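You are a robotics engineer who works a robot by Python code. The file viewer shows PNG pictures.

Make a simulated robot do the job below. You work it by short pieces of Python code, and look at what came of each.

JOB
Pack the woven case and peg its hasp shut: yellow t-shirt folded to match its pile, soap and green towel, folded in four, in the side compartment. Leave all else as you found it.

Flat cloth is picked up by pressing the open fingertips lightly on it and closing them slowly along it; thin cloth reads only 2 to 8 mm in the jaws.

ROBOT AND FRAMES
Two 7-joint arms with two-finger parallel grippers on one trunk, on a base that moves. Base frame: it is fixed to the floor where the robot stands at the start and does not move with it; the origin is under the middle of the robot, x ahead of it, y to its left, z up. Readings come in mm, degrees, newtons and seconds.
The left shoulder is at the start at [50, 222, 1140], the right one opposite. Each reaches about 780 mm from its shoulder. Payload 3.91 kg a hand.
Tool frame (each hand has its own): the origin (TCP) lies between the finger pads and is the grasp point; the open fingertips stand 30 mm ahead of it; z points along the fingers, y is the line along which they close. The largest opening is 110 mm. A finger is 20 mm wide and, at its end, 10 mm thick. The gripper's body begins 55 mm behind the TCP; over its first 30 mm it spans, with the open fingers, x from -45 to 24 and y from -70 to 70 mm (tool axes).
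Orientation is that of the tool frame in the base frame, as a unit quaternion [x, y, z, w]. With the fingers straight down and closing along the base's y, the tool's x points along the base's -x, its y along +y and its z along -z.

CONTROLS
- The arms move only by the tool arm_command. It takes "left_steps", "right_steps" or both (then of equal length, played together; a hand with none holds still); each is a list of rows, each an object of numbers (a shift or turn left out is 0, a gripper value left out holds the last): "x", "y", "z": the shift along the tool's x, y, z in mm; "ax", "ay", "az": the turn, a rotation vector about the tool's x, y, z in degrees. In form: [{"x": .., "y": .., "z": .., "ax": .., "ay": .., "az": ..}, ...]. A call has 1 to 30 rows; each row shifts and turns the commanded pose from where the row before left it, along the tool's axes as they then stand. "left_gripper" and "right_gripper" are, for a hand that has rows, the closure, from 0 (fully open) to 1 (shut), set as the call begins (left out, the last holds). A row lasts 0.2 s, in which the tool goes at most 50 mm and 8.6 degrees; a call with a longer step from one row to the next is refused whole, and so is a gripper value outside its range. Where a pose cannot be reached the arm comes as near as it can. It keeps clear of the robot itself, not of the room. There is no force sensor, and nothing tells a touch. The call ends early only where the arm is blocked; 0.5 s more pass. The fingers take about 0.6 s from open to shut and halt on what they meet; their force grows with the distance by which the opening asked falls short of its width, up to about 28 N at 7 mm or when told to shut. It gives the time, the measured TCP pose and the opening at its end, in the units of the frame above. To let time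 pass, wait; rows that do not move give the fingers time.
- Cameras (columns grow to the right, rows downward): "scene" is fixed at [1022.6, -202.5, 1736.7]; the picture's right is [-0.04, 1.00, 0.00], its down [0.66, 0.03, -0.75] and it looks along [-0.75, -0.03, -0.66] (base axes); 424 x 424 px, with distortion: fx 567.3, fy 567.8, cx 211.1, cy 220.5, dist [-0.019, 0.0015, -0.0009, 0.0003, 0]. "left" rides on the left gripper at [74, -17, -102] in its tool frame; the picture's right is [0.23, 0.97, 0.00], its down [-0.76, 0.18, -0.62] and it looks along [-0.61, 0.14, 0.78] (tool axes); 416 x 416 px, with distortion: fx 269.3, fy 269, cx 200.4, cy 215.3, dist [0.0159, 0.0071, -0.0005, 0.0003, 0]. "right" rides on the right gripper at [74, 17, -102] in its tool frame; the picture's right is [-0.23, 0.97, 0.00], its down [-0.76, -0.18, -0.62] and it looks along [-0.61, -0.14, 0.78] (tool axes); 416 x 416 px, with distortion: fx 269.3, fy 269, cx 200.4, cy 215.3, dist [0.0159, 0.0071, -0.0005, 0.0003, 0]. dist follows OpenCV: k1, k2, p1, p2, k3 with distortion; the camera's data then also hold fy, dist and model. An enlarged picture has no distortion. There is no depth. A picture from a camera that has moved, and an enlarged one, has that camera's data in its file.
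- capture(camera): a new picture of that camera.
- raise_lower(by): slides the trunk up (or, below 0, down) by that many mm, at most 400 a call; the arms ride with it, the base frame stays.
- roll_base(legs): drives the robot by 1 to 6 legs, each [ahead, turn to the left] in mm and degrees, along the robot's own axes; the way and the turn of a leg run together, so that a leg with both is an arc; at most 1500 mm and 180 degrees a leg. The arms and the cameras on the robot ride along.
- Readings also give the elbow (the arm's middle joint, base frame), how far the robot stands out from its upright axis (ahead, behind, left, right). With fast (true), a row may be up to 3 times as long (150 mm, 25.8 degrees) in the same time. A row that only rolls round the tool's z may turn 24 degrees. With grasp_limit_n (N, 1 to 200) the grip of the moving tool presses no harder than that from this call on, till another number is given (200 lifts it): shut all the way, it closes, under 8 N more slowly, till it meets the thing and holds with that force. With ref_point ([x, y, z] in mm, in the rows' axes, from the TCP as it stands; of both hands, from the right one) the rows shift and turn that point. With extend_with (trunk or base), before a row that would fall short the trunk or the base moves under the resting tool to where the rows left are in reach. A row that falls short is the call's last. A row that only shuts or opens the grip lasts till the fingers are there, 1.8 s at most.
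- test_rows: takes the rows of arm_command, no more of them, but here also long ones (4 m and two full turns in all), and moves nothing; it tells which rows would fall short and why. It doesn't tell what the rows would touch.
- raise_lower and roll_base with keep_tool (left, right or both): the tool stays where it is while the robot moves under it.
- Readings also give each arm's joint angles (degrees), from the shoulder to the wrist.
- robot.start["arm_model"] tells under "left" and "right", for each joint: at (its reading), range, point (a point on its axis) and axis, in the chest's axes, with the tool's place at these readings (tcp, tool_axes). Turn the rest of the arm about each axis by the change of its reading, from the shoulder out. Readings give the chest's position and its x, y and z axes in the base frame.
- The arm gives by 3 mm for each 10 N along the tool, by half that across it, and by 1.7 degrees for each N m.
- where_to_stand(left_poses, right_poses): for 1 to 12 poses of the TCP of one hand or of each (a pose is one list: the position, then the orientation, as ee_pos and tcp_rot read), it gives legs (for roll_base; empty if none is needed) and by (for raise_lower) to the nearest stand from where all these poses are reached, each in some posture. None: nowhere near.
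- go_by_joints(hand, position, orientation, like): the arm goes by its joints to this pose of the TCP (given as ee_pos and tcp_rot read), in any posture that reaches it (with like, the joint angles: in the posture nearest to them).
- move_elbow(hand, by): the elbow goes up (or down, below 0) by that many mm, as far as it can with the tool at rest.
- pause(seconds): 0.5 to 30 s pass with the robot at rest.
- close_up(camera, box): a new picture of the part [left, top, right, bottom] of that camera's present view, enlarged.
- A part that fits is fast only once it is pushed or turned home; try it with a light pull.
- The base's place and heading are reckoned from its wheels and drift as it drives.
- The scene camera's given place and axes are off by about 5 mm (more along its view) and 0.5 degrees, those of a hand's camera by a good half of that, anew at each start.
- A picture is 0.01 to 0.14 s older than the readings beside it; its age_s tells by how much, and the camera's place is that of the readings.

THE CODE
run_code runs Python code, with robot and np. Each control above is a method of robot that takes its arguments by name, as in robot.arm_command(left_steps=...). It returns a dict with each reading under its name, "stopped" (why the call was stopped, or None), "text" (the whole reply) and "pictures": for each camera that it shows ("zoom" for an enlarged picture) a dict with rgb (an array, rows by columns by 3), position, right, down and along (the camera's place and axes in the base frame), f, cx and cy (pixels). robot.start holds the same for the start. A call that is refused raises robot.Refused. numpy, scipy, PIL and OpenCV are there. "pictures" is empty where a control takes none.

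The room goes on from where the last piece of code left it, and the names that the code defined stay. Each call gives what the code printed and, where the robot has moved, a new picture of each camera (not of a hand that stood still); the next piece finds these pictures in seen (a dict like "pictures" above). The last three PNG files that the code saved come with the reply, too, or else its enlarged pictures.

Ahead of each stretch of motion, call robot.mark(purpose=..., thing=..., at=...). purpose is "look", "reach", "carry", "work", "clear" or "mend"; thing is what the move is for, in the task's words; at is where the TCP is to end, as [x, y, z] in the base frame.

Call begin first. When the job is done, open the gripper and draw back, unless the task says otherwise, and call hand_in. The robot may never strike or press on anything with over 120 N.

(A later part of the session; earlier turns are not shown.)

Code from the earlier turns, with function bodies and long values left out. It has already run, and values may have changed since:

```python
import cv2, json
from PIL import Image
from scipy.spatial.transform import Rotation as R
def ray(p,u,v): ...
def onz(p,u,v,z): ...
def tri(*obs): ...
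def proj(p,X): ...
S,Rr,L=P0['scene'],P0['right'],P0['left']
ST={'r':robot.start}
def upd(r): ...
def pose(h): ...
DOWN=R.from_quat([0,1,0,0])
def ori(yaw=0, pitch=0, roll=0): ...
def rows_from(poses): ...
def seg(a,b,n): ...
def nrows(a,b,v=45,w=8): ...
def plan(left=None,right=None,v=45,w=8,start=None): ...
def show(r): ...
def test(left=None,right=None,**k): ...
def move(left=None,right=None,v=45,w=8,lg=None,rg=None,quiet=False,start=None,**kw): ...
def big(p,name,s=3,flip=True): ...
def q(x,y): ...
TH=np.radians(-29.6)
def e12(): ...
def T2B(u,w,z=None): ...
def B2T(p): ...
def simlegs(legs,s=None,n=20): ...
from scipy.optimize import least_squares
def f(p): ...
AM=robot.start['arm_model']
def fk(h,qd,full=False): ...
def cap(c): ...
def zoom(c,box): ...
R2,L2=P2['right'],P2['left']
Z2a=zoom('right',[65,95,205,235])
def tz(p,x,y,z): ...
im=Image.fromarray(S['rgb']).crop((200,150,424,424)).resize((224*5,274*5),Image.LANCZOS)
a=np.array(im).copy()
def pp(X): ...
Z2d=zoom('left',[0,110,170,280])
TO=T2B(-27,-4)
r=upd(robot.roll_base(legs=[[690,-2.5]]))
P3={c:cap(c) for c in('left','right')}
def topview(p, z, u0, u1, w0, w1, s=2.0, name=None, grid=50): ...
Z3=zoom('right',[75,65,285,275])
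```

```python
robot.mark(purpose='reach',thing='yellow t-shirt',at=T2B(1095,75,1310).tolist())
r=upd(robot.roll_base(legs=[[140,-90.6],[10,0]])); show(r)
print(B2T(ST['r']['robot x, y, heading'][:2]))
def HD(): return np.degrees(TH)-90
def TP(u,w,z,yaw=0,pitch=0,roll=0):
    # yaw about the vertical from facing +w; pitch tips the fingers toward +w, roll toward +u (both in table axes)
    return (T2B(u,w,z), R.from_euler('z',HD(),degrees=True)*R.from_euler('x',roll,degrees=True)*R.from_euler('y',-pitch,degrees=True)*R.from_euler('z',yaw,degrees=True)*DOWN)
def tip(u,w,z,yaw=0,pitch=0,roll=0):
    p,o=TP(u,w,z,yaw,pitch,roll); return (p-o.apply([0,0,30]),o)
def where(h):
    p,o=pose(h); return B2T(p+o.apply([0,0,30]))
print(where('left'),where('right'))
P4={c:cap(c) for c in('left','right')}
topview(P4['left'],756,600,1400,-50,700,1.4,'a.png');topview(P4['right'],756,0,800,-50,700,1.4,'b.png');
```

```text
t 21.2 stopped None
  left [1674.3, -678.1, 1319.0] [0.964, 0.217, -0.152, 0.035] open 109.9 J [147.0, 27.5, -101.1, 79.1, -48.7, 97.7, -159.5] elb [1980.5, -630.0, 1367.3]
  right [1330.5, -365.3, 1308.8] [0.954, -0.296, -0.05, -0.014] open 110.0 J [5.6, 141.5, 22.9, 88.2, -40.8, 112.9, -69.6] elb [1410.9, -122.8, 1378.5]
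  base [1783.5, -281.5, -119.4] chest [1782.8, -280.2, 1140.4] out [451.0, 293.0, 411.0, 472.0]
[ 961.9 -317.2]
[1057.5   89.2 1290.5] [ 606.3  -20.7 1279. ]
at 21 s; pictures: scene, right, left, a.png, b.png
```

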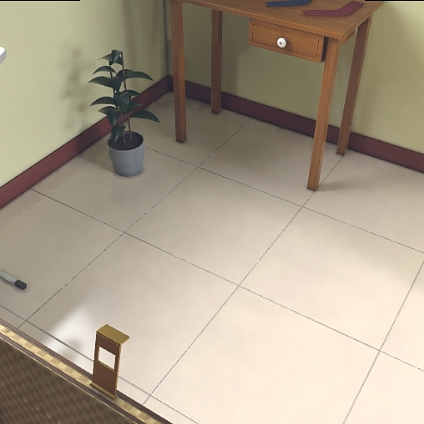

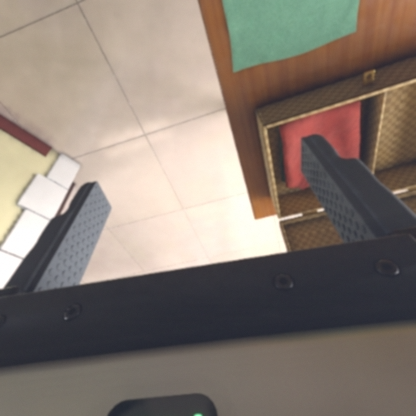

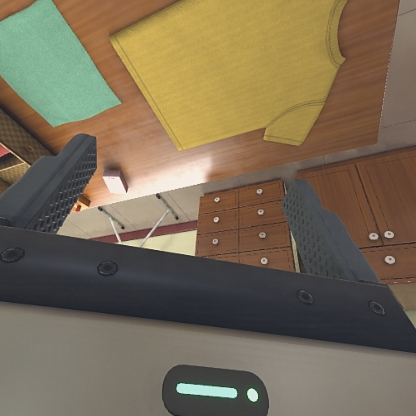

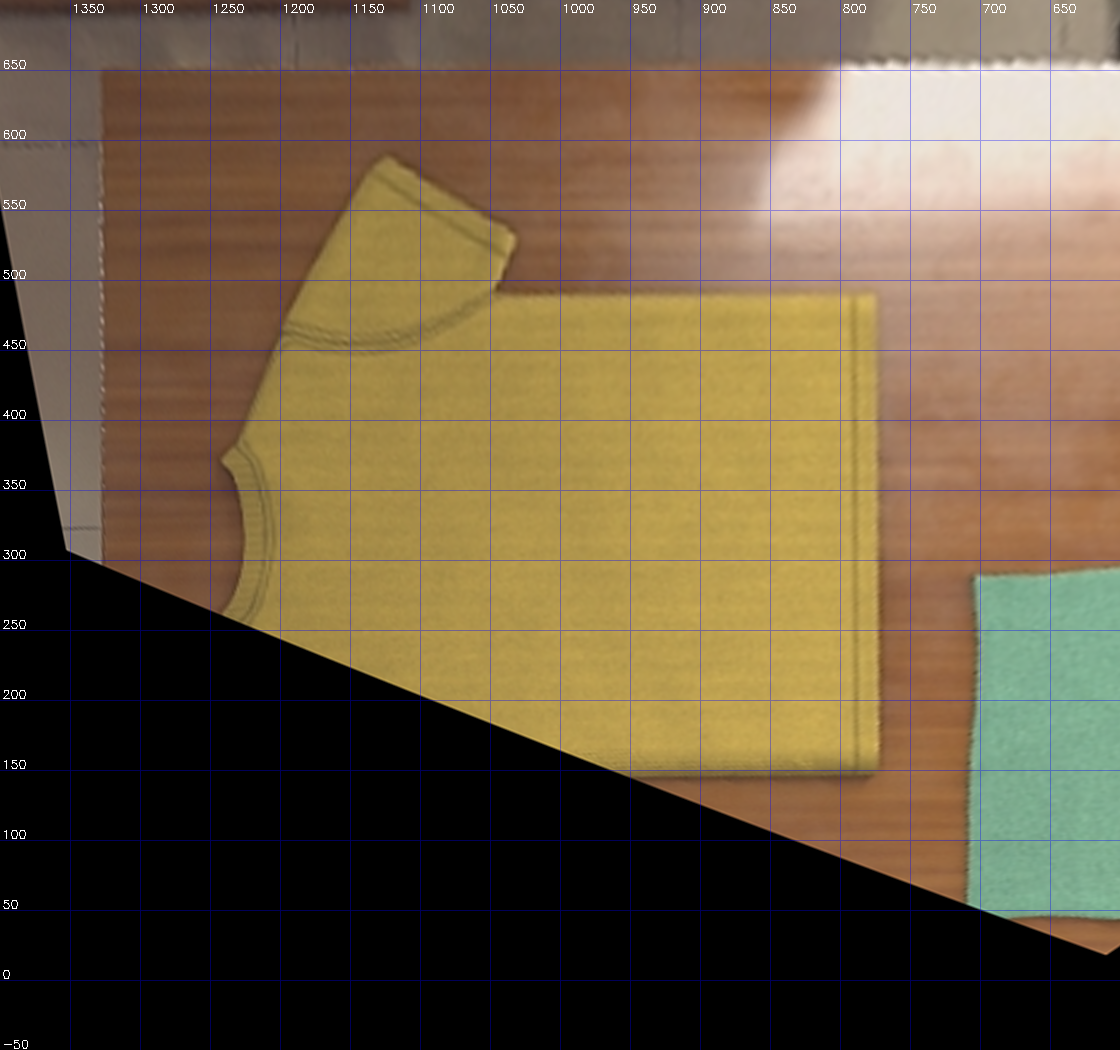

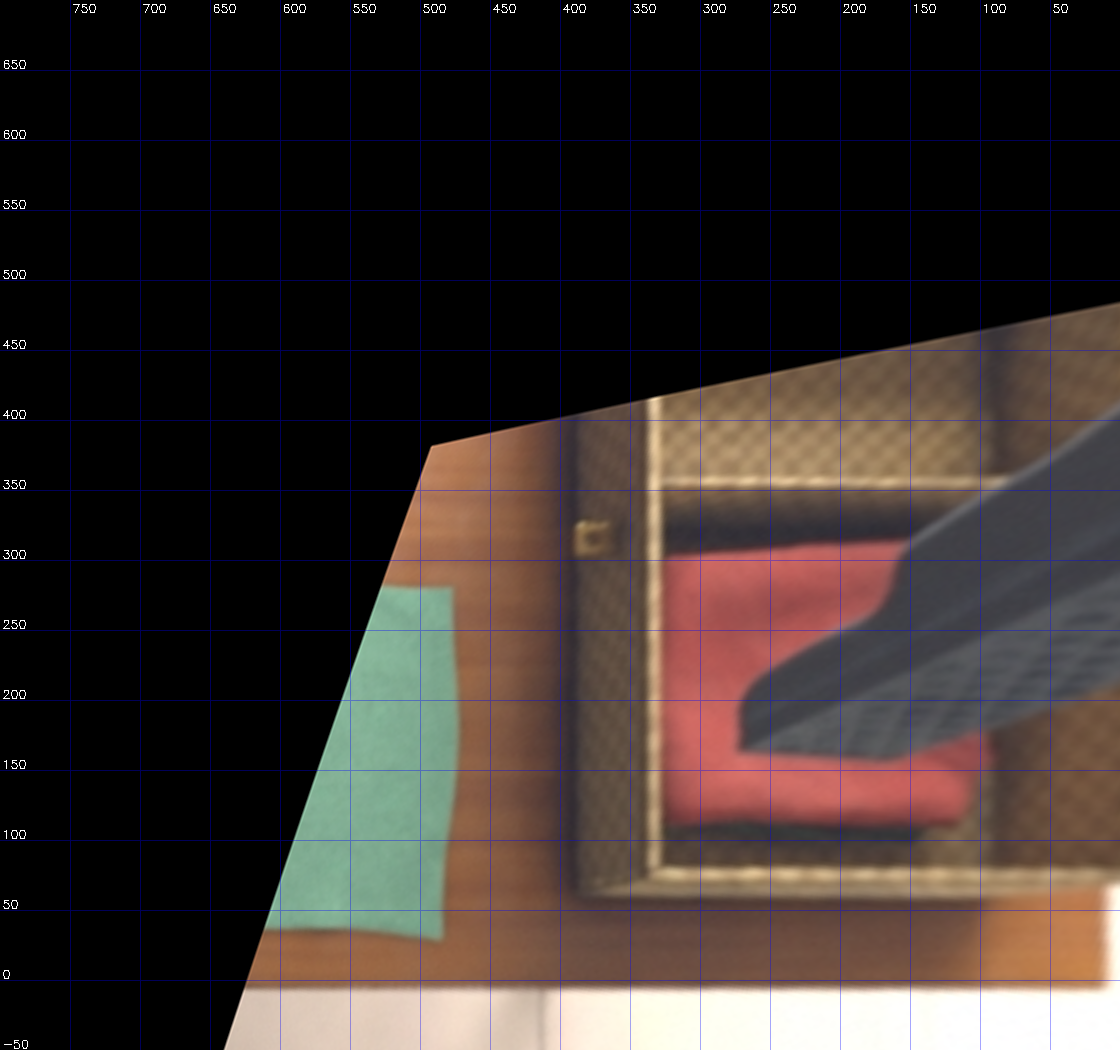

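```python
def ppath(keys,ns):
    # keys: lists [u,w,z,yaw,pitch,roll] of the fingertip centre; ns rows between them
    out=[]
    for a,b,n in zip(keys[:-1],keys[1:],ns):
        a=np.array(a,float);b=np.array(b,float)
        out+=[a+(b-a)*t for t in np.arange(1,n+1)/n]
    return out
def mkrows(h,pl,start=None):
    return rows_from([start or pose(h)]+[tip(*p) if not isinstance(p,tuple) else p for p in pl])
def maxrow(rows):
    return max(np.linalg.norm([r['x'],r['y'],r['z']]) for r in rows).round(1),max(np.linalg.norm([r['ax'],r['ay'],r['az']]) for r in rows).round(1)
LAST={}
def run(left=None,right=None,lg=None,rg=None,dry=False,quiet=False,cont=False,**kw):
    pl={h:x for h,x in(('left',left),('right',right)) if x is not None}
    rows={h:mkrows(h,x,LAST.get(h) if cont else None) for h,x in pl.items()}
    if dry:
        print({h:(len(x),maxrow(x)) for h,x in rows.items()})
        n=len(next(iter(rows.values())))
        if n>30:
            idx=np.unique(np.round(np.linspace(0,n-1,30)).astype(int)); rows={h:mkrows(h,[x[i] for i in idx]) for h,x in pl.items()}
        r=robot.test_rows(**{h+'_steps':x for h,x in rows.items()}); print(r['text']); return r
    n=len(next(iter(rows.values())))
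    for i in range(0,n,30):
        a={h+'_steps':x[i:i+30] for h,x in rows.items()}
        if lg is not None: a['left_gripper']=lg
        if rg is not None: a['right_gripper']=rg
        r=upd(robot.arm_command(**a,**kw))
        if r['stopped']: break
    for h,x in pl.items(): LAST[h]=x[-1] if isinstance(x[-1],tuple) else tip(*x[-1])
    if not quiet or r['stopped']:
        show(r); print('  tips',where('left'),where('right'))
    return r
def gap(mm): return float(np.clip(1-mm/110,0,1))
lk=[[1057.5,89,1290,-35,15,-10],[1090,80,1150,60,0,0],[1100,75,860,270,0,0]]
rk=[[606,-21,1279,-95,0,-6],[670,50,1150,-150,0,0],[790,165,860,-270,0,0]]
pl=ppath(lk,[5,11]);pr=ppath(rk,[5,11])
run(pl,pr,dry=True);
run(pl+[[1100,75,754,270,0,0],[1100,-90,780,270,0,0],[1100,65,900,270,0,0],[1100,220,770,270,0,0]],pr+[[790,165,754,-270,0,0],[790,0,780,-270,0,0],[790,65,820,-270,0,0],[790,130,770,-270,0,0]],dry=True);
```

```text
{'left': (16, (np.float64(28.5), np.float64(20.1))), 'right': (16, (np.float64(31.9), np.float64(11.2)))}
right hand would fall short: row 15, 16 (row 15: joint 1, 2 at its end (1 is at the shoulder); short by 4.0 mm and 1.0 degrees; another posture of the arm reaches the last pose; with extend_with the robot looks for a place from which the rows are in reach)
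{'left': (20, (np.float64(202.3), np.float64(20.1))), 'right': (20, (np.float64(167.0), np.float64(11.2)))}
right hand would fall short: row 15, 16, 17, 18, 19, 20 (row 15: joint 1, 2 at its end (1 is at the shoulder); short by 4.0 mm and 1.0 degrees; another posture of the arm reaches the last pose; with extend_with the robot looks for a place from which the rows are in reach)
at 21 s; pictures: scene
```

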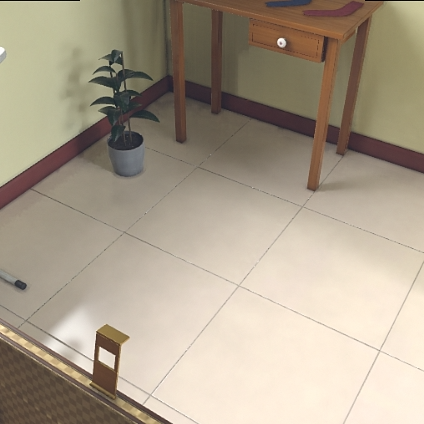

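```python
def chestT(stand=None):
    if stand is None:
        r=ST['r']; return np.array(r['chest position']),R.from_euler('z',r['robot x, y, heading'][2],degrees=True).as_matrix()
    u,w,hd,z=stand; return T2B(u,w,z),R.from_euler('z',HD()+hd,degrees=True).as_matrix()
def ik(h,P,q0,stand=None,wq=0.02):
    c,Rc=chestT(stand); p=Rc.T@(P[0]-c); A=Rc.T@P[1].as_matrix()
    lo,hi=np.array(AM[h]['range']).T; q0=np.clip(np.array(q0,float),lo+1e-3,hi-1e-3)
    def f(qq):
        pp_,AA=fk(h,qq); return np.r_[pp_-p,np.degrees(cv2.Rodrigues(A.T@AA)[0].ravel())*3,(qq-q0)*wq]
    s=least_squares(f,q0,bounds=(lo,hi),max_nfev=60)
    e=np.linalg.norm(s.fun[:6]); pts=fk(h,s.x,True)[2]
    return s.x,e,B2T(Rc@pts[3]+c)
for q0 in ([60,50,-50,70,60,70,100],[70,40,50,70,-60,70,100],[90,40,90,70,-60,80,100],[90,40,-90,70,60,80,100],[50,20,0,70,0,-70,-60]):
    for h,P in(('right',tip(790,165,860,90)),('left',tip(1100,75,860,-90))):
        print(h,*ik(h,P,q0))
```

```text
right [  98.1   35.4 -113.    90.9  -83.3   71.7  143.3] 0.03439110229997588 [ 582.1  -14.8 1168.3]
left [ 85.   41.2 -95.9 112.5 -97.   83.  161.7] 0.03734019653297216 [1365.   -33.6 1117.6]
right [  50.5   25.8  -42.2   90.9 -128.   113.2  131.9] 0.017821305094730722 [621.7 -46.1 977.8]
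left [  46.2   30.8  -48.6  112.5 -121.1  115.   150.6] 0.023794308304937662 [1323.1  -70.   967.7]
right [113.2 -23.  147.   77.6  55.4  64.3  57.9] 45.39555608326212 [ 845.8   -5.2 1234.5]
left [117.5 -23.  147.   98.4  69.2  68.5  35.4] 97.96154416110643 [1077.6  -13.8 1253.8]
right [ 115.1   24.2 -140.6   90.9  -61.9   53.5  136.9] 0.08437894593504042 [ 629.1   -9.8 1244. ]
left [ 115.1   29.8 -133.   112.5  -78.6   55.3  160.6] 0.07234641542401198 [1319.   -23.  1240.7]
right [  48.9   24.1  -39.2   90.9   49.1 -115.   -49.7] 0.019652241075911358 [629.1 -48.1 970.1]
left [  46.2   30.7  -48.6  112.5   58.9 -115.   -29.3] 0.022248477365952427 [1322.9  -70.   967.6]
at 21 s; pictures: none, as the robot has not moved
```

```python
robot.mark(purpose='reach',thing='yellow t-shirt (near hem corner)',at=tip(790,165,870)[0].tolist())
P=tip(790,165,870,90)
r=upd(robot.go_by_joints(hand='right',position=P[0].tolist(),orientation=P[1].as_quat().tolist(),like=[98,35,-113,91,-83,72,143])); show(r)
robot.mark(purpose='reach',thing='yellow t-shirt (near sleeve)',at=tip(1100,80,870)[0].tolist())
lk[-1]=[1100,80,870,270,0,0]
r=run(ppath(lk,[5,11]),None,lg=gap(42),fast=True)
P5={c:cap(c) for c in('left','right')}
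topview(P5['left'],756,900,1250,-20,330,3,'a.png');topview(P5['right'],756,650,1000,0,350,3,'b.png');
```

```text
t 26.0 stopped None
  left [1674.3, -678.6, 1318.7] [0.964, 0.217, -0.152, 0.034] open 109.9 J [146.9, 27.5, -100.9, 79.0, -48.8, 97.9, -159.5] elb [1982.0, -627.2, 1366.1]
  right [1396.6, -615.2, 899.3] [0.255, 0.967, 0.001, 0.001] open 110.0 J [99.5, 35.3, -113.1, 91.1, -82.1, 72.5, 142.8] elb [1303.9, -354.1, 1173.7]
  base [1783.5, -281.5, -119.4] chest [1783.4, -282.8, 1140.9] out [552.0, 293.0, 411.0, 451.0]
t 29.6 stopped None
  left [1706.9, -696.0, 901.3] [0.967, -0.256, 0.002, -0.002] open 42.1 J [114.2, 31.7, -129.5, 111.8, -78.2, 59.3, 159.5] elb [1956.6, -717.6, 1235.3]
  right [1396.7, -615.2, 899.6] [0.254, 0.967, 0.002, 0.001] open 110.0 J [99.5, 35.3, -113.1, 91.1, -82.1, 72.6, 142.7] elb [1303.9, -354.1, 1173.7]
  base [1783.5, -281.5, -119.4] chest [1783.4, -282.7, 1141.0] out [552.0, 293.0, 436.0, 451.0]
  tips [1100.1   80.9  871.3] [790.4 163.9 869.6]
at 30 s; pictures: scene, right, left, a.png, b.png
```

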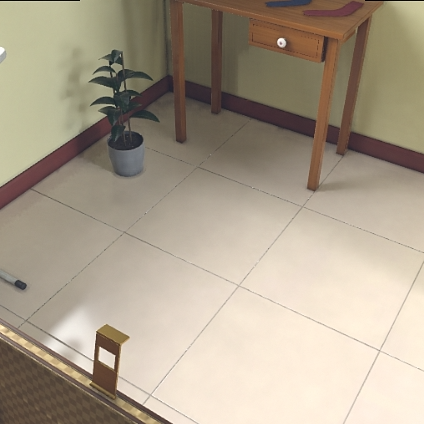

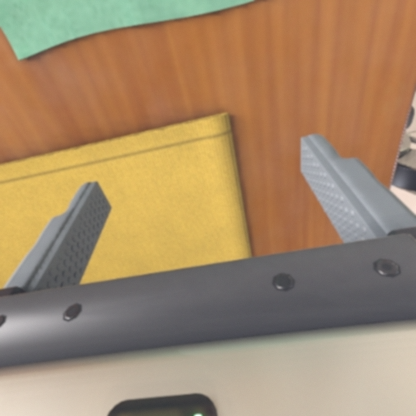

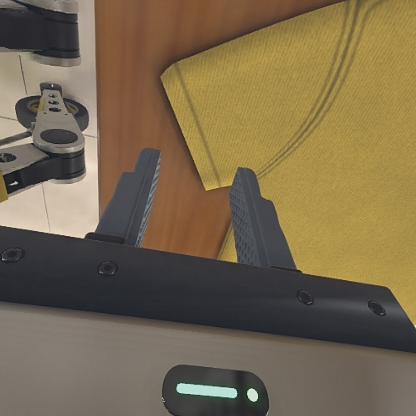

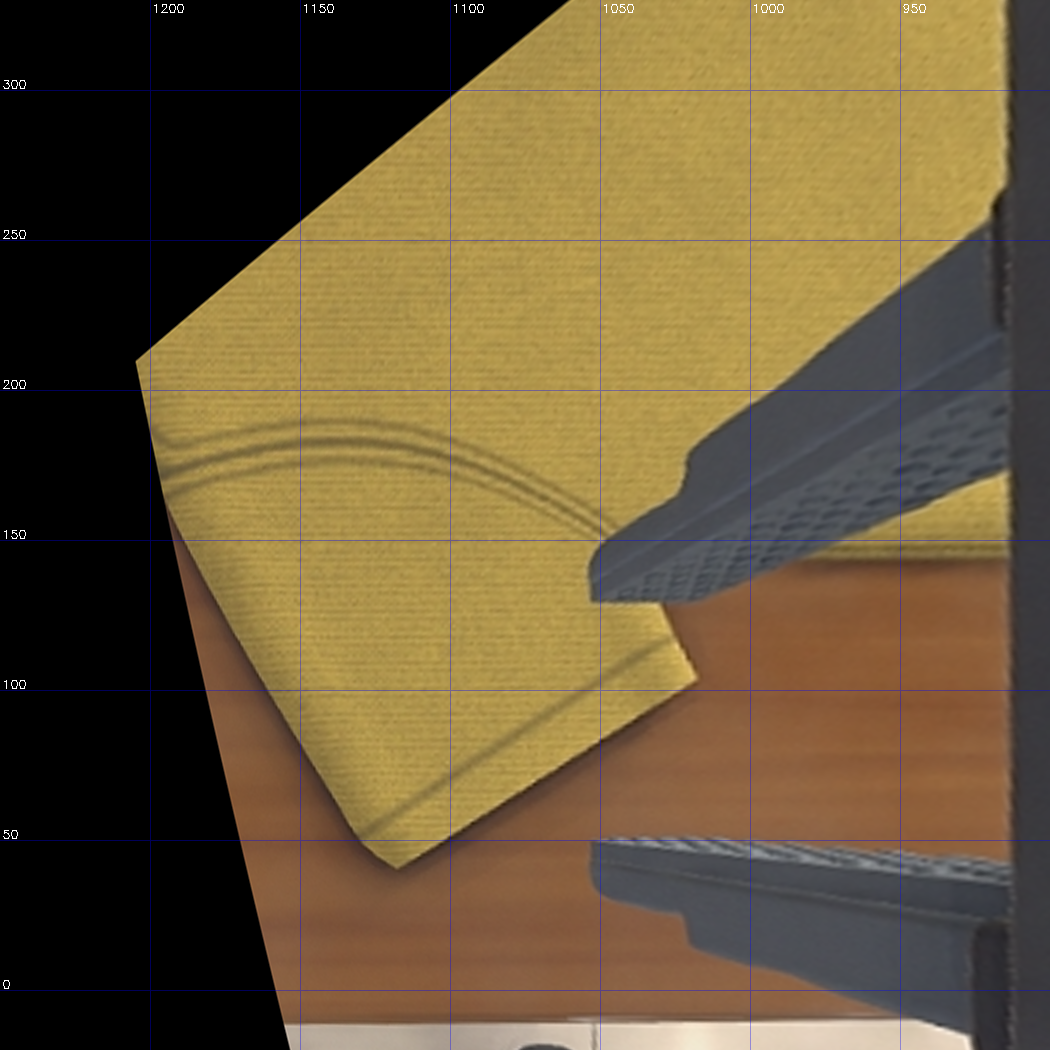

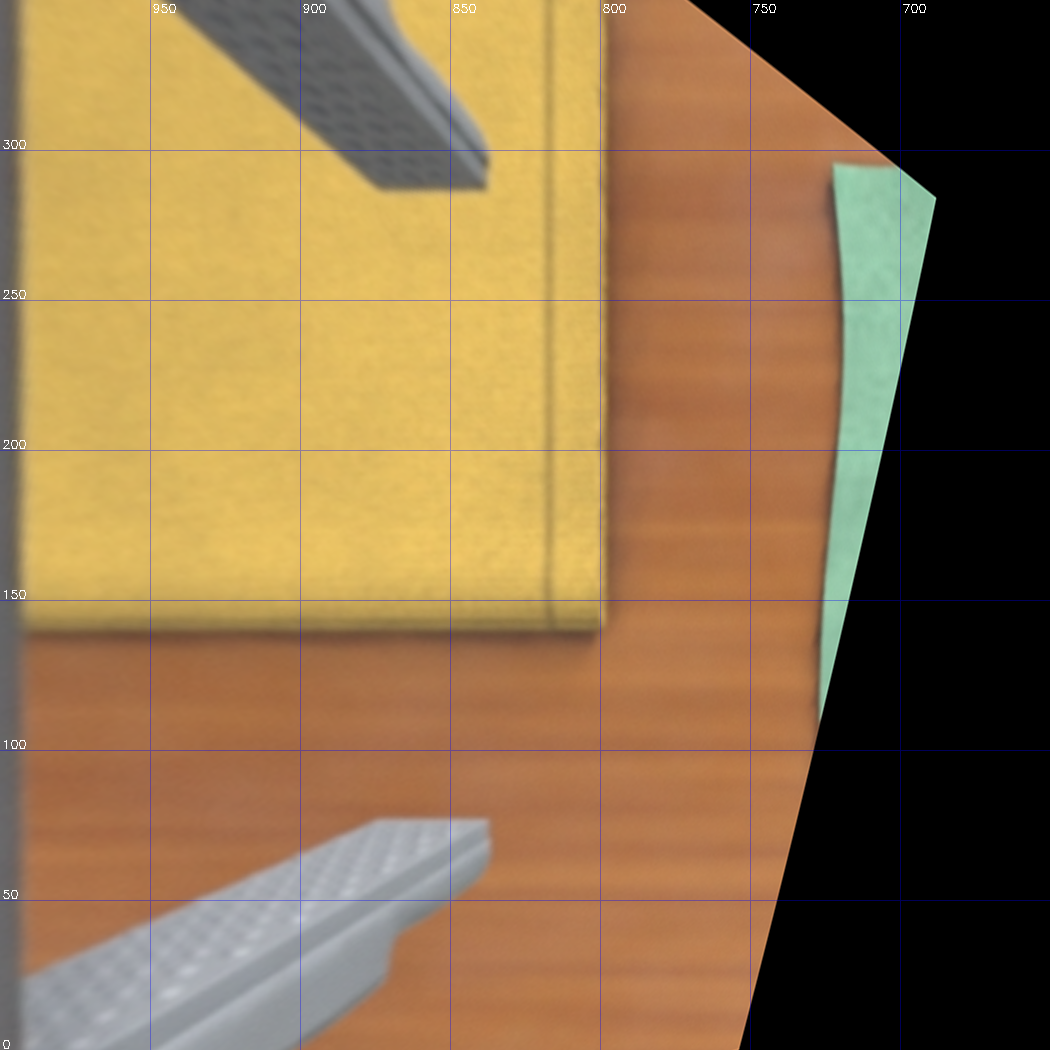

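```python
def crop(p,cx,cy,h=20,s=12):
    a=p['rgb']; M=np.array([[s,0,-(cx-h)*s+ (s-1)/2],[0,s,-(cy-h)*s+(s-1)/2]],float)
    o=cv2.warpAffine(a,M,(2*h*s,2*h*s),flags=cv2.INTER_CUBIC)
    for i in range(0,2*h,5):
        x=int(i*s+(s-1)/2); cv2.line(o,(x,0),(x,8),(255,0,0),1); cv2.putText(o,str(cx-h+i),(x,20),0,.35,(255,255,255),1)
        cv2.line(o,(0,x),(8,x),(255,0,0),1); cv2.putText(o,str(cy-h+i),(10,x+4),0,.35,(255,255,255),1)
    return o
def hsvmask(p,kind):
    h=cv2.cvtColor(p['rgb'],cv2.COLOR_RGB2HSV)
    if kind=='y': return (h[...,0]>=20)&(h[...,0]<=34)&(h[...,1]>90)
    if kind=='g': return (h[...,0]>=55)&(h[...,0]<=90)&(h[...,1]>35)
Image.fromarray(np.vstack([np.hstack([crop(P4['left'],110,37,15),crop(P4['left'],122,103,15)]),np.hstack([crop(P5['right'],228,113,15),crop(P5['right'],19,59,15)])])).save('a.png')
print(tri((P4['left'],109.5,36.5),(P5['right'],228,112.5)),tri((P4['left'],122,103.5),(P5['right'],18.5,59.5)))
for X in (tri((P4['left'],109.5,36.5),(P5['right'],228,112.5))[0],tri((P4['left'],122,103.5),(P5['right'],18.5,59.5))[0]): print(B2T(X))
print('towel corner',B2T(tri((P4['right'],233,72),(R2,*q(615,210)))[0]))
for z in (756,770,780,790):
    print(z,'edge R5',B2T(onz(P5['right'],393,180,z)),'edge L5',B2T(onz(P5['left'],97,120,z)),'edge R4',B2T(onz(P4['right'],230,120,z)),'sleeve tip',B2T(onz(P5['left'],160,77,z)),B2T(onz(P5['left'],205,191,z)),'R3',B2T(onz(P3['right'],190,83,z)))
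```

```text
(array([1408.5, -595.6,  781.3]), [0.3434456540047159, 0.3434456540047381]) (array([1280.6, -681. ,  782.9]), [0.3552062813383228, 0.3552062813382046])
[791.  141.1 781.3]
[721.9 278.6 782.9]
towel corner [482.9  31.6 757.2]
756 edge R5 [908.  -17.1 756. ] edge L5 [1068.9  -10.4  756. ] edge R4 [380.1  -2.6 756. ] sleeve tip [1117.4   40.8  756. ] [1016.5  103.8  756. ] R3 [1123.2   50.2  756. ]
770 edge R5 [897.1  -7.8 770. ] edge L5 [1074.9   -6.3  770. ] edge R4 [386.9  -2.5 770. ] sleeve tip [1120.6   42.1  770. ] [1025.4  101.5  770. ] R3 [1124.7   45.8  770. ]
780 edge R5 [889.4  -1.1 780. ] edge L5 [1079.1   -3.3  780. ] edge R4 [391.7  -2.4 780. ] sleeve tip [1122.9   43.   780. ] [1031.7   99.9  780. ] R3 [1125.9   42.7  780. ]
790 edge R5 [881.7   5.5 790. ] edge L5 [1083.3   -0.3  790. ] edge R4 [396.6  -2.3 790. ] sleeve tip [1125.2   44.   790. ] [1038.1   98.2  790. ] R3 [1127.    39.6  790. ]
at 30 s; pictures: a.png
```

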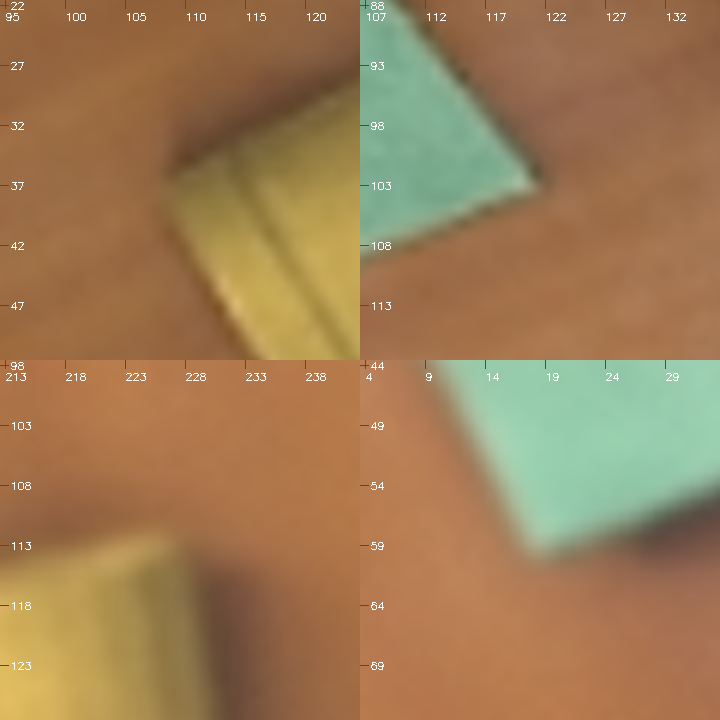

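```python
a=topview(P4['left'],781,750,1350,-20,650,1.8,None); b=topview(P5['left'],781,750,1350,-20,650,1.8,None); c=topview(P5['right'],781,750,1350,-20,650,1.8,None)
H,Wd=a.shape[:2]
def ys(w): return int((650-w)*1.8)
def xs(u): return int((1350-u)*1.8)
a[ys(215):,xs(1215):xs(980)]=b[ys(215):,xs(1215):xs(980)]
a[ys(215):,xs(900):]=c[ys(215):,xs(900):]
Image.fromarray(a).save('a.png')
# pile height from two views
Z4=P4['right']
Image.fromarray(np.hstack([crop(Z4,300,160,40,8),crop(Z4,345,120,40,8)])).save('b.png')
```

```text
at 30 s; pictures: a.png, b.png
```

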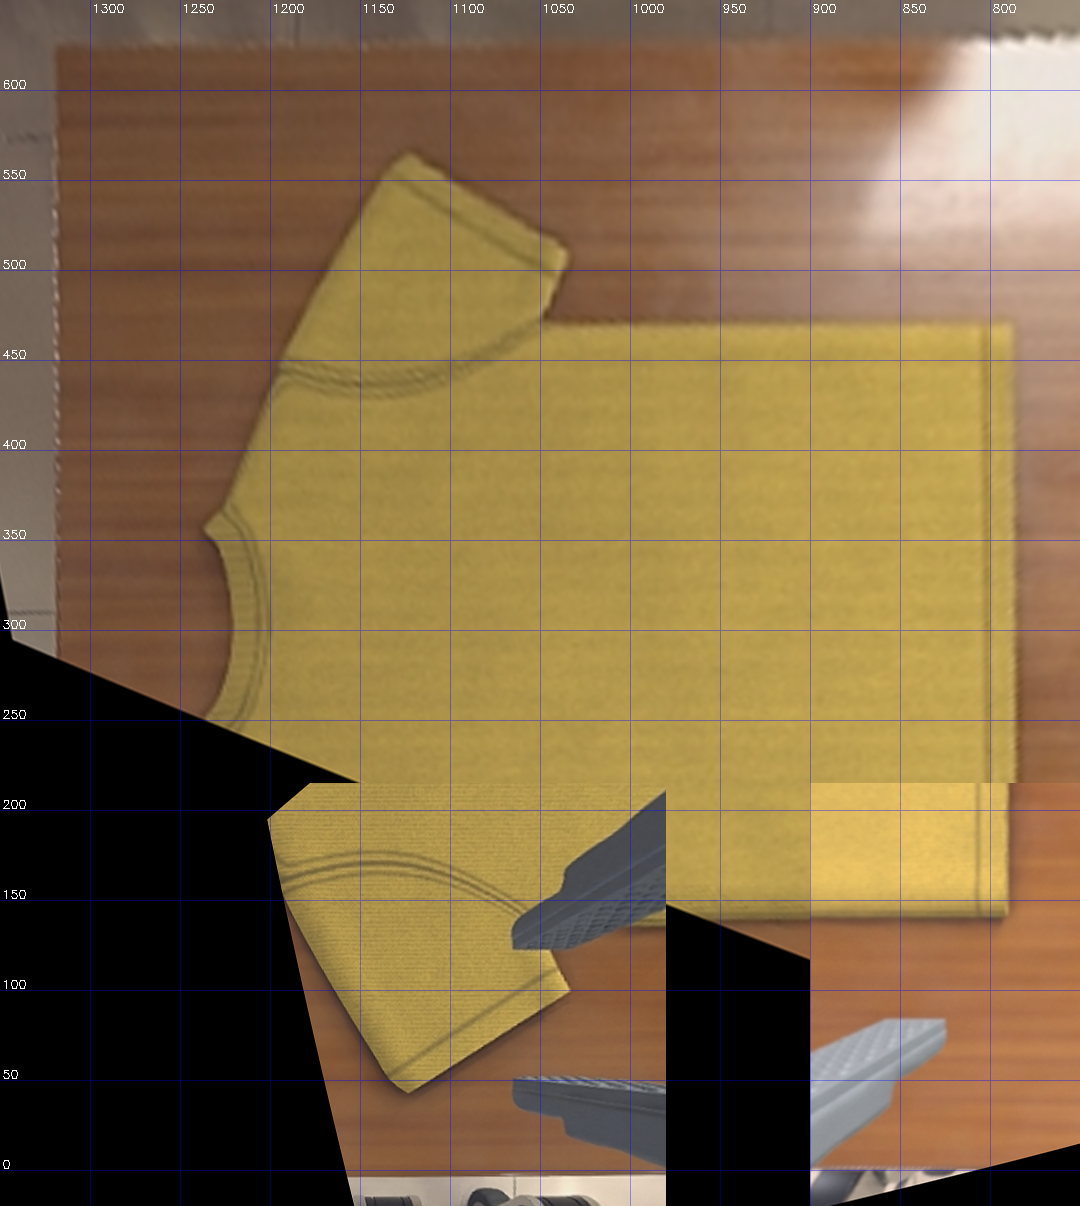

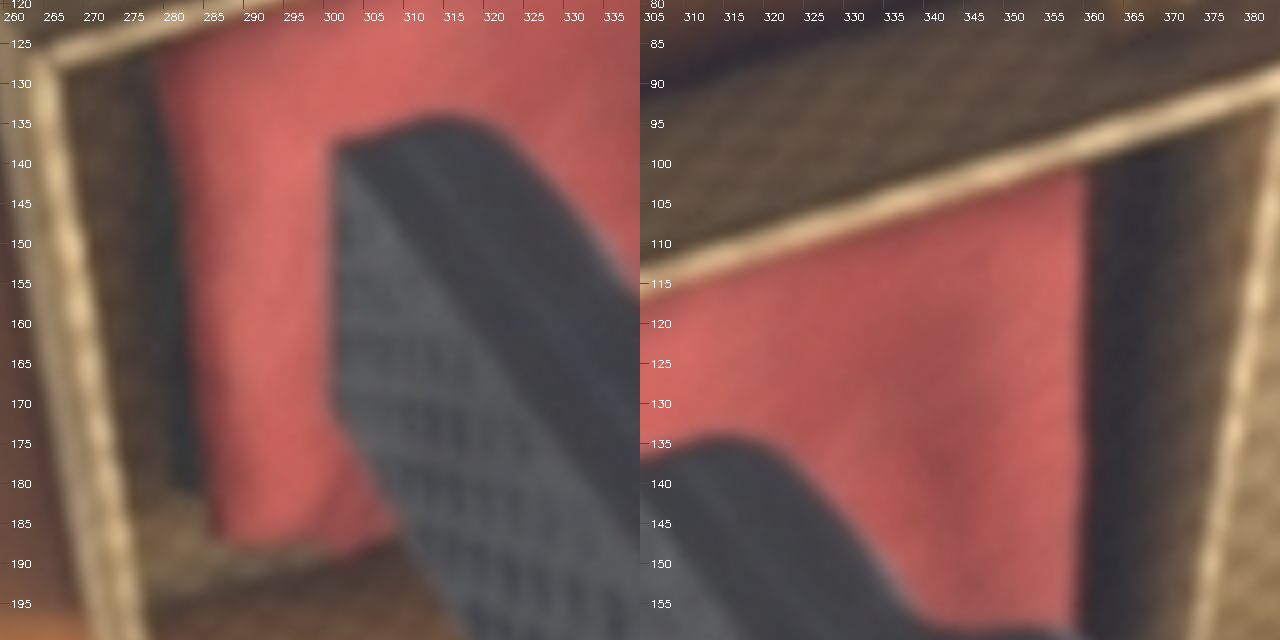

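```python
robot.mark(purpose='reach',thing='yellow t-shirt (near sleeve and hem corner)',at=tip(1105,76,792)[0].tolist())
r=run(ppath([[1100,80,871,-90,0,0],[1105,76,815,-90,0,0],[1105,76,793,-90,0,0]],[2,2]),ppath([[790,164,870,90,0,0],[804,162,815,90,0,0],[804,162,793,90,0,0]],[2,2]),lg=gap(36),rg=gap(36))
P6={c:cap(c) for c in('left','right')}
Z6={'left':zoom('left',[120,90,280,250]),'right':zoom('right',[130,90,290,250])}
Image.fromarray(np.hstack([topview(Z6['left'],781,1050,1170,20,140,5,None,10),topview(Z6['right'],781,750,870,100,220,5,None,10)])).save('a.png')
Image.fromarray(np.hstack([topview(Z6['left'],793,1050,1170,20,140,5,None,10),topview(Z6['right'],793,750,870,100,220,5,None,10)])).save('b.png')
```

```text
t 30.8 stopped None
  left [1712.8, -693.6, 820.2] [0.967, -0.257, -0.001, 0.004] open 35.8 J [97.1, 33.8, -124.9, 108.7, -94.9, 58.7, 164.6] elb [1955.0, -730.6, 1161.7]
  right [1409.0, -621.5, 824.6] [0.257, 0.967, -0.001, -0.001] open 35.9 J [91.0, 31.0, -116.0, 86.9, -87.7, 64.5, 145.3] elb [1313.9, -378.8, 1137.9]
  base [1783.5, -281.5, -119.4] chest [1783.4, -282.7, 1141.4] out [536.0, 293.0, 444.0, 433.0]
  tips [1103.9   76.3  790.2] [804.1 163.5 794.6]
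at 31 s; pictures: scene, right, left, a.png, b.png
```

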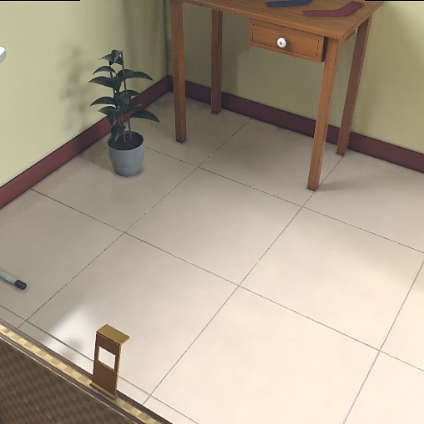

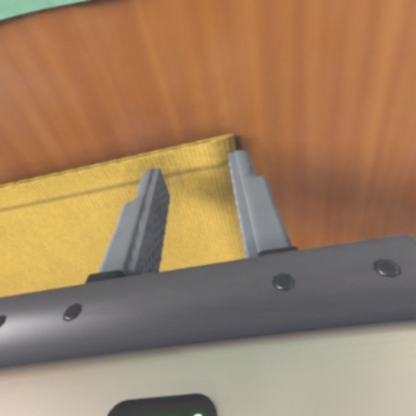

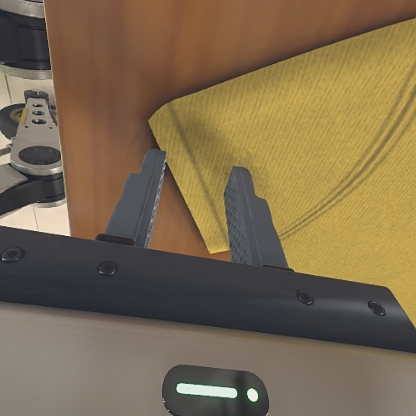

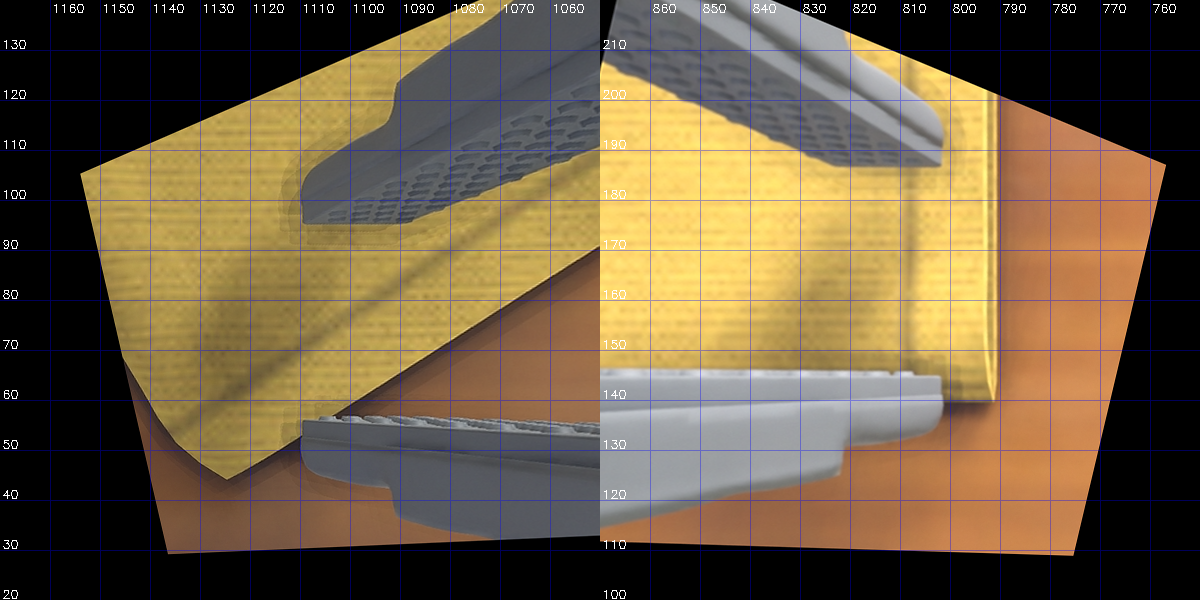

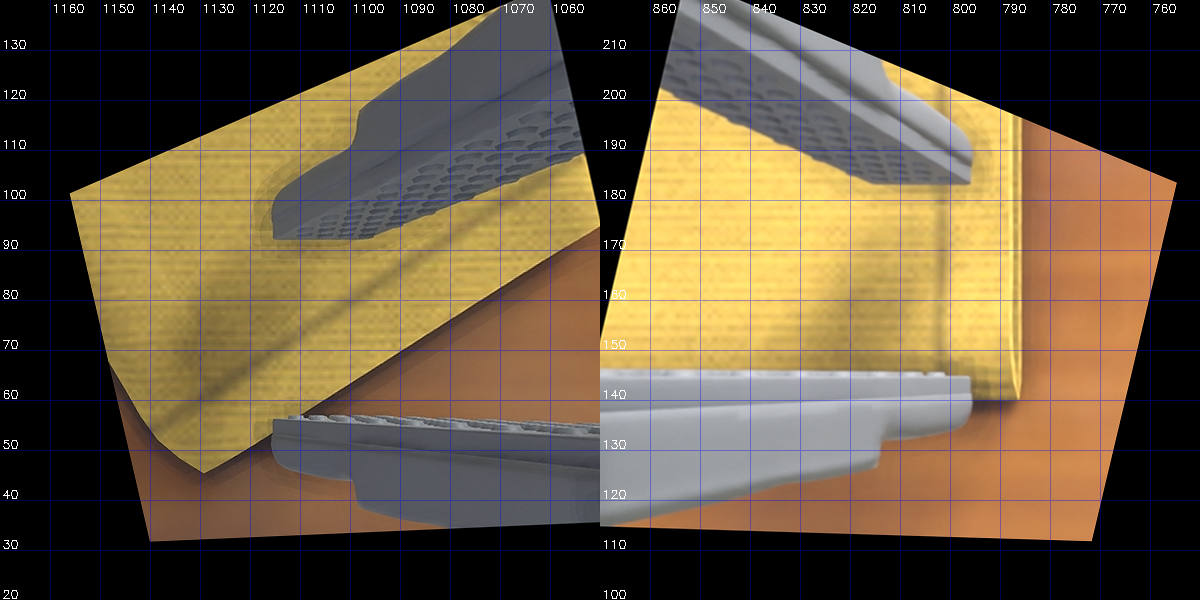

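```python
def rel(left=None,right=None,n=1,lg=None,rg=None,**kw):
    # shifts [du,dw,dz] in table axes from the commanded pose
    a={}
    e1,e2=e12()
    for h,d in(('left',left),('right',right)):
        if d is None: continue
        D=np.r_[d[0]*e1+d[1]*e2,d[2]]; o=LAST[h][1] if h in LAST else pose(h)[1]
        t=o.inv().apply(D)/n; a[h+'_steps']=[dict(x=float(t[0]),y=float(t[1]),z=float(t[2]))]*n
        if h in LAST: LAST[h]=(LAST[h][0]+D,o)
    if lg is not None:a['left_gripper']=lg
    if rg is not None:a['right_gripper']=rg
    r=upd(robot.arm_command(**a,**kw)); 
    print('t',r['t'],r['stopped'],'tips',where('left'),where('right'),'open',r['left_opening'],r['right_opening']); return r
def flow(p0,p1,z,mask=None):
    g0=cv2.cvtColor(p0['rgb'],cv2.COLOR_RGB2GRAY); g1=cv2.cvtColor(p1['rgb'],cv2.COLOR_RGB2GRAY)
    hs=cv2.cvtColor(p0['rgb'],cv2.COLOR_RGB2HSV); m=(hs[...,1]>70).astype('u1'); m[240:]=0
    m=cv2.erode(m,np.ones((25,25),'u1'))*255
    hp=lambda g: np.clip(128+4*(cv2.GaussianBlur(g.astype('f4'),(0,0),1.2)-cv2.GaussianBlur(g.astype('f4'),(0,0),6)),0,255).astype('u1')
    g0,g1=hp(g0),hp(g1)
    f=cv2.goodFeaturesToTrack(g0,300,0.01,8,mask=m,blockSize=9)
    f1,st,_=cv2.calcOpticalFlowPyrLK(g0,g1,f,None,winSize=(21,21),maxLevel=2)
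    f=f[st[:,0]>0,0];f1=f1[st[:,0]>0,0]
    X=np.array([onz(p0,a,b,z) for a,b in f])
    def res(d):
        pq=dict(p0); pq['position']=np.array(p0['position'])+d; return (proj(pq,X)-f1).ravel()
    s=least_squares(res,[0,0,0.],loss='cauchy',f_scale=.3)
    return s.x.round(2),len(f),np.median(abs(s.fun)).round(2)
np.set_printoptions(precision=2,suppress=True)
prev=P6
for dl,dr in(([1,2,-7],[2,0,-9.5]),([0,0,-3],[0,0,-3])):
    rel(dl,dr); cur={c:cap(c) for c in('left','right')}
    print([flow(prev[c],cur[c],779) for c in cur]); prev=cur
```

```text
t 31.5 None tips [1106.08   78.66  785.6 ] [804.94 163.5  784.3 ] open 35.8 35.9
[(array([ 0.04, -2.34, -5.55]), 252, np.float64(0.18)), (array([ 1.55, -1.67, -9.3 ]), 83, np.float64(0.73))]
t 32.0 None tips [1106.68   78.09  783.1 ] [806.49 163.84 782.2 ] open 35.8 35.8
[(array([-0.03,  0.1 , -1.77]), 255, np.float64(0.08)), (array([ 0.14,  0.13, -2.16]), 99, np.float64(0.28))]
at 32 s; pictures: scene, right, left
```

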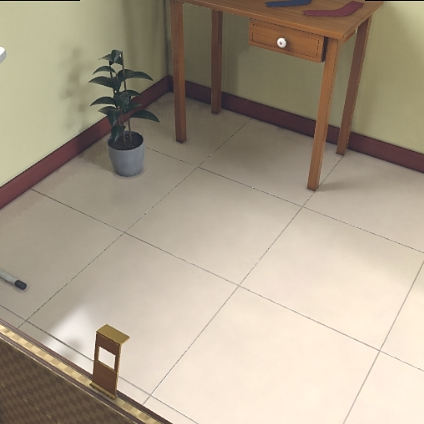

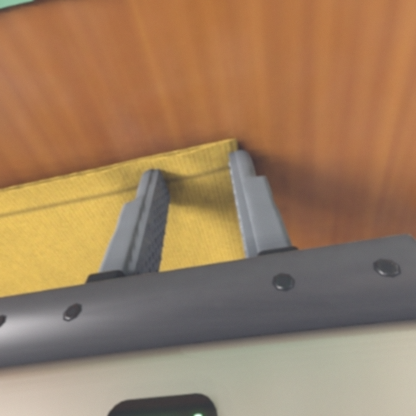

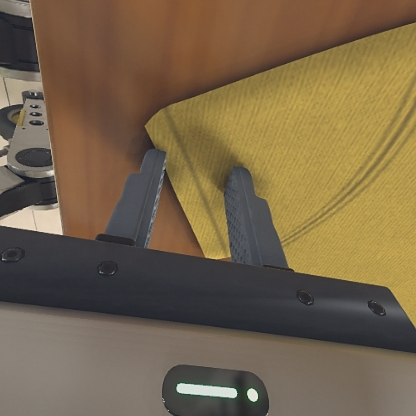

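```python
rel([0,0,-2.5],[0,0,-2.5]); cur={c:cap(c) for c in('left','right')}
print([flow(prev[c],cur[c],779) for c in cur]); prev=cur
def look(box={'left':[120,100,280,260],'right':[125,95,285,255]},name='a.png',s=1.5):
    z={c:zoom(c,box[c]) for c in box}
    im=Image.fromarray(np.hstack([z[c]['rgb'] for c in box])); im.resize((int(im.width*s),int(im.height*s)),Image.BICUBIC).save(name); return z
look();
```

```text
t 32.6 None tips [1105.39   77.27  783.9 ] [806.71 164.08 781.9 ] open 35.8 35.8
[(array([ 0.08,  0.02, -0.56]), 256, np.float64(0.07)), (array([-0.12, -0.36, -0.29]), 234, np.float64(0.29))]
at 33 s; pictures: scene, a.png
```

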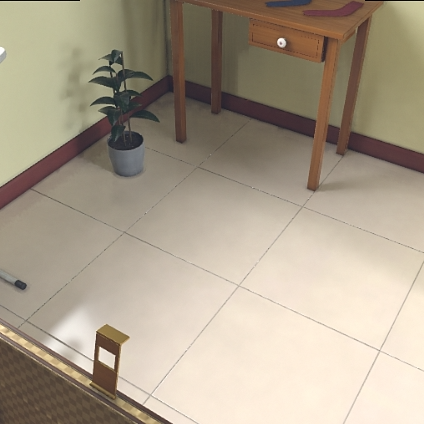

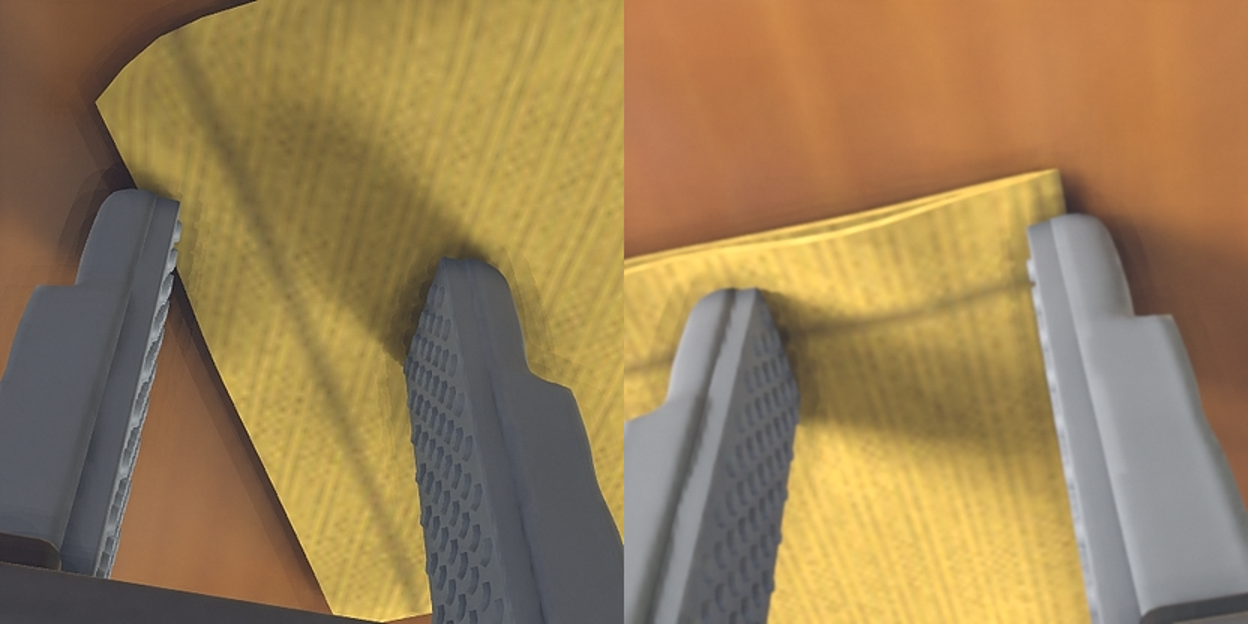

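```python
robot.mark(purpose='reach',thing='yellow t-shirt (pinch sleeve and hem corner)',at=pose('left')[0].tolist())
rel([0,0,0],[0,0,0],n=2,lg=1,rg=1,grasp_limit_n=7)
look();
```

```text
t 35.3 None tips [1104.77   77.18  783.9 ] [806.77 163.59 782.7 ] open 4.6 5.2
at 35 s; pictures: scene, right, left, a.png
```

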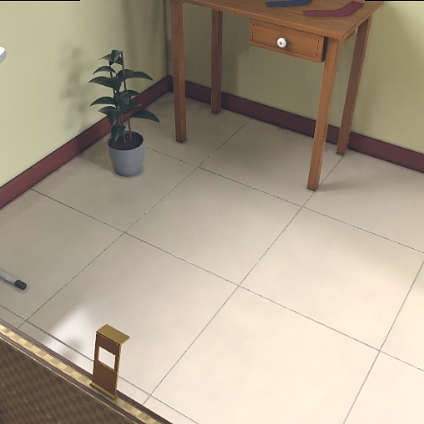

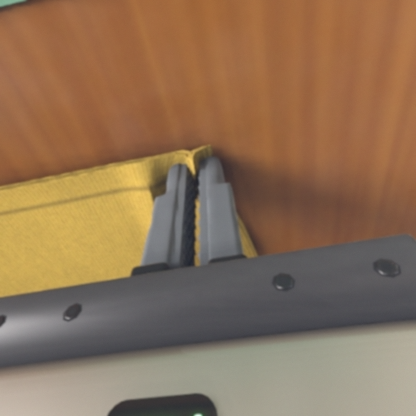

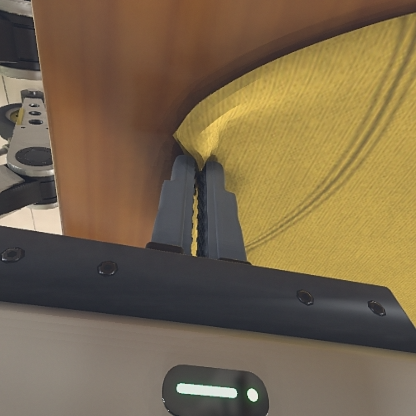

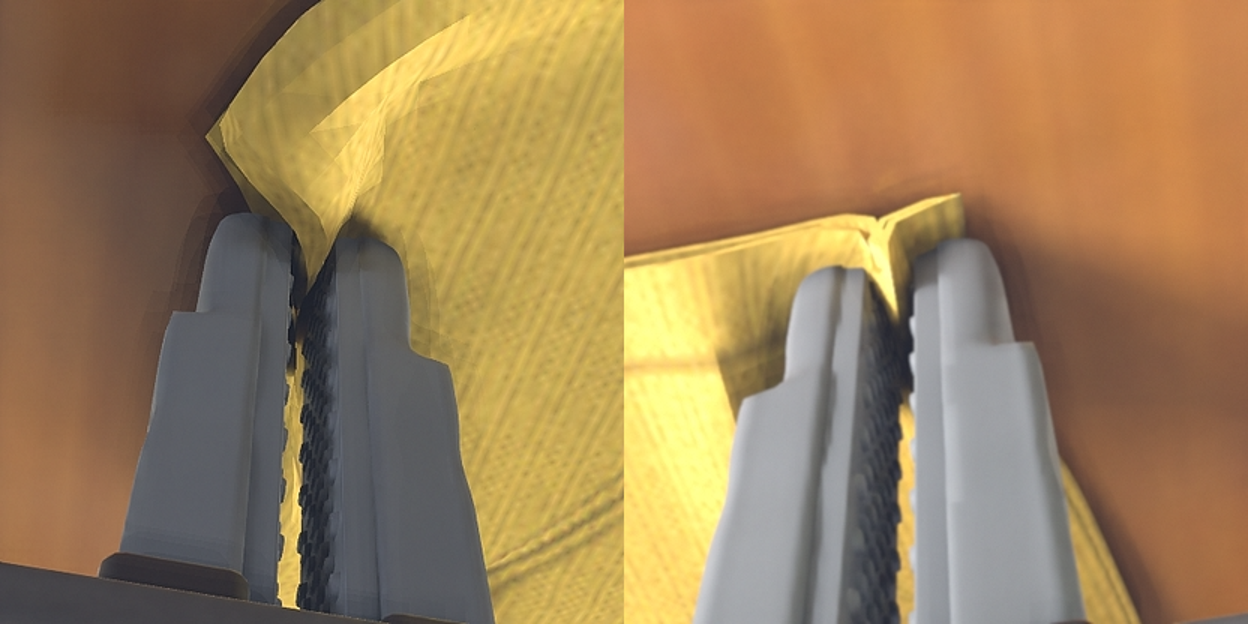

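```python
robot.mark(purpose='work',thing='yellow t-shirt (draw near and fold the near side in)',at=tip(1105,-43,795)[0].tolist())
print(B2T(LAST['left'][0]),B2T(LAST['right'][0]))
def ease(n): 
    t=np.arange(1,n+1)/n; return t*t*(3-2*t)*.6+t*.4
pl=[[1106,78,790,-90,0,0]]+[[1106,78-120*s,790+6*min(1,3*s),-90,0,0] for s in ease(7)]
pr=[[806,162,790,90,0,0]]+[[806,162-120*s,790+6*min(1,3*s),90,0,0] for s in ease(7)]
r=run(pl,pr,lg=1,rg=1,grasp_limit_n=25,cont=True)
P7={c:cap(c) for c in('left','right')}
topview(P7['left'],782,850,1250,-120,280,2.5,'a.png');topview(P7['right'],782,700,1100,-100,300,2.5,'b.png');
```

```text
[1106.    78.   810.5] [806. 162. 808.]
t 37.4 stopped None
  left [1772.6, -590.5, 823.8] [0.966, -0.258, -0.002, 0.001] open 3.2 J [49.7, 47.3, -78.4, 133.3, -122.5, 93.9, 171.9] elb [2045.6, -683.2, 1002.2]
  right [1469.0, -518.0, 823.9] [0.259, 0.966, -0.002, 0.001] open 3.7 J [94.8, 40.3, -121.6, 116.9, -100.5, 62.8, 168.4] elb [1292.4, -333.4, 1149.2]
  base [1783.5, -281.5, -119.4] chest [1784.2, -281.8, 1140.3] out [417.0, 293.0, 491.0, 472.0]
  tips [1104.91  -43.04  793.8 ] [805.31  43.9  793.9 ]
at 38 s; pictures: scene, right, left, a.png, b.png
```

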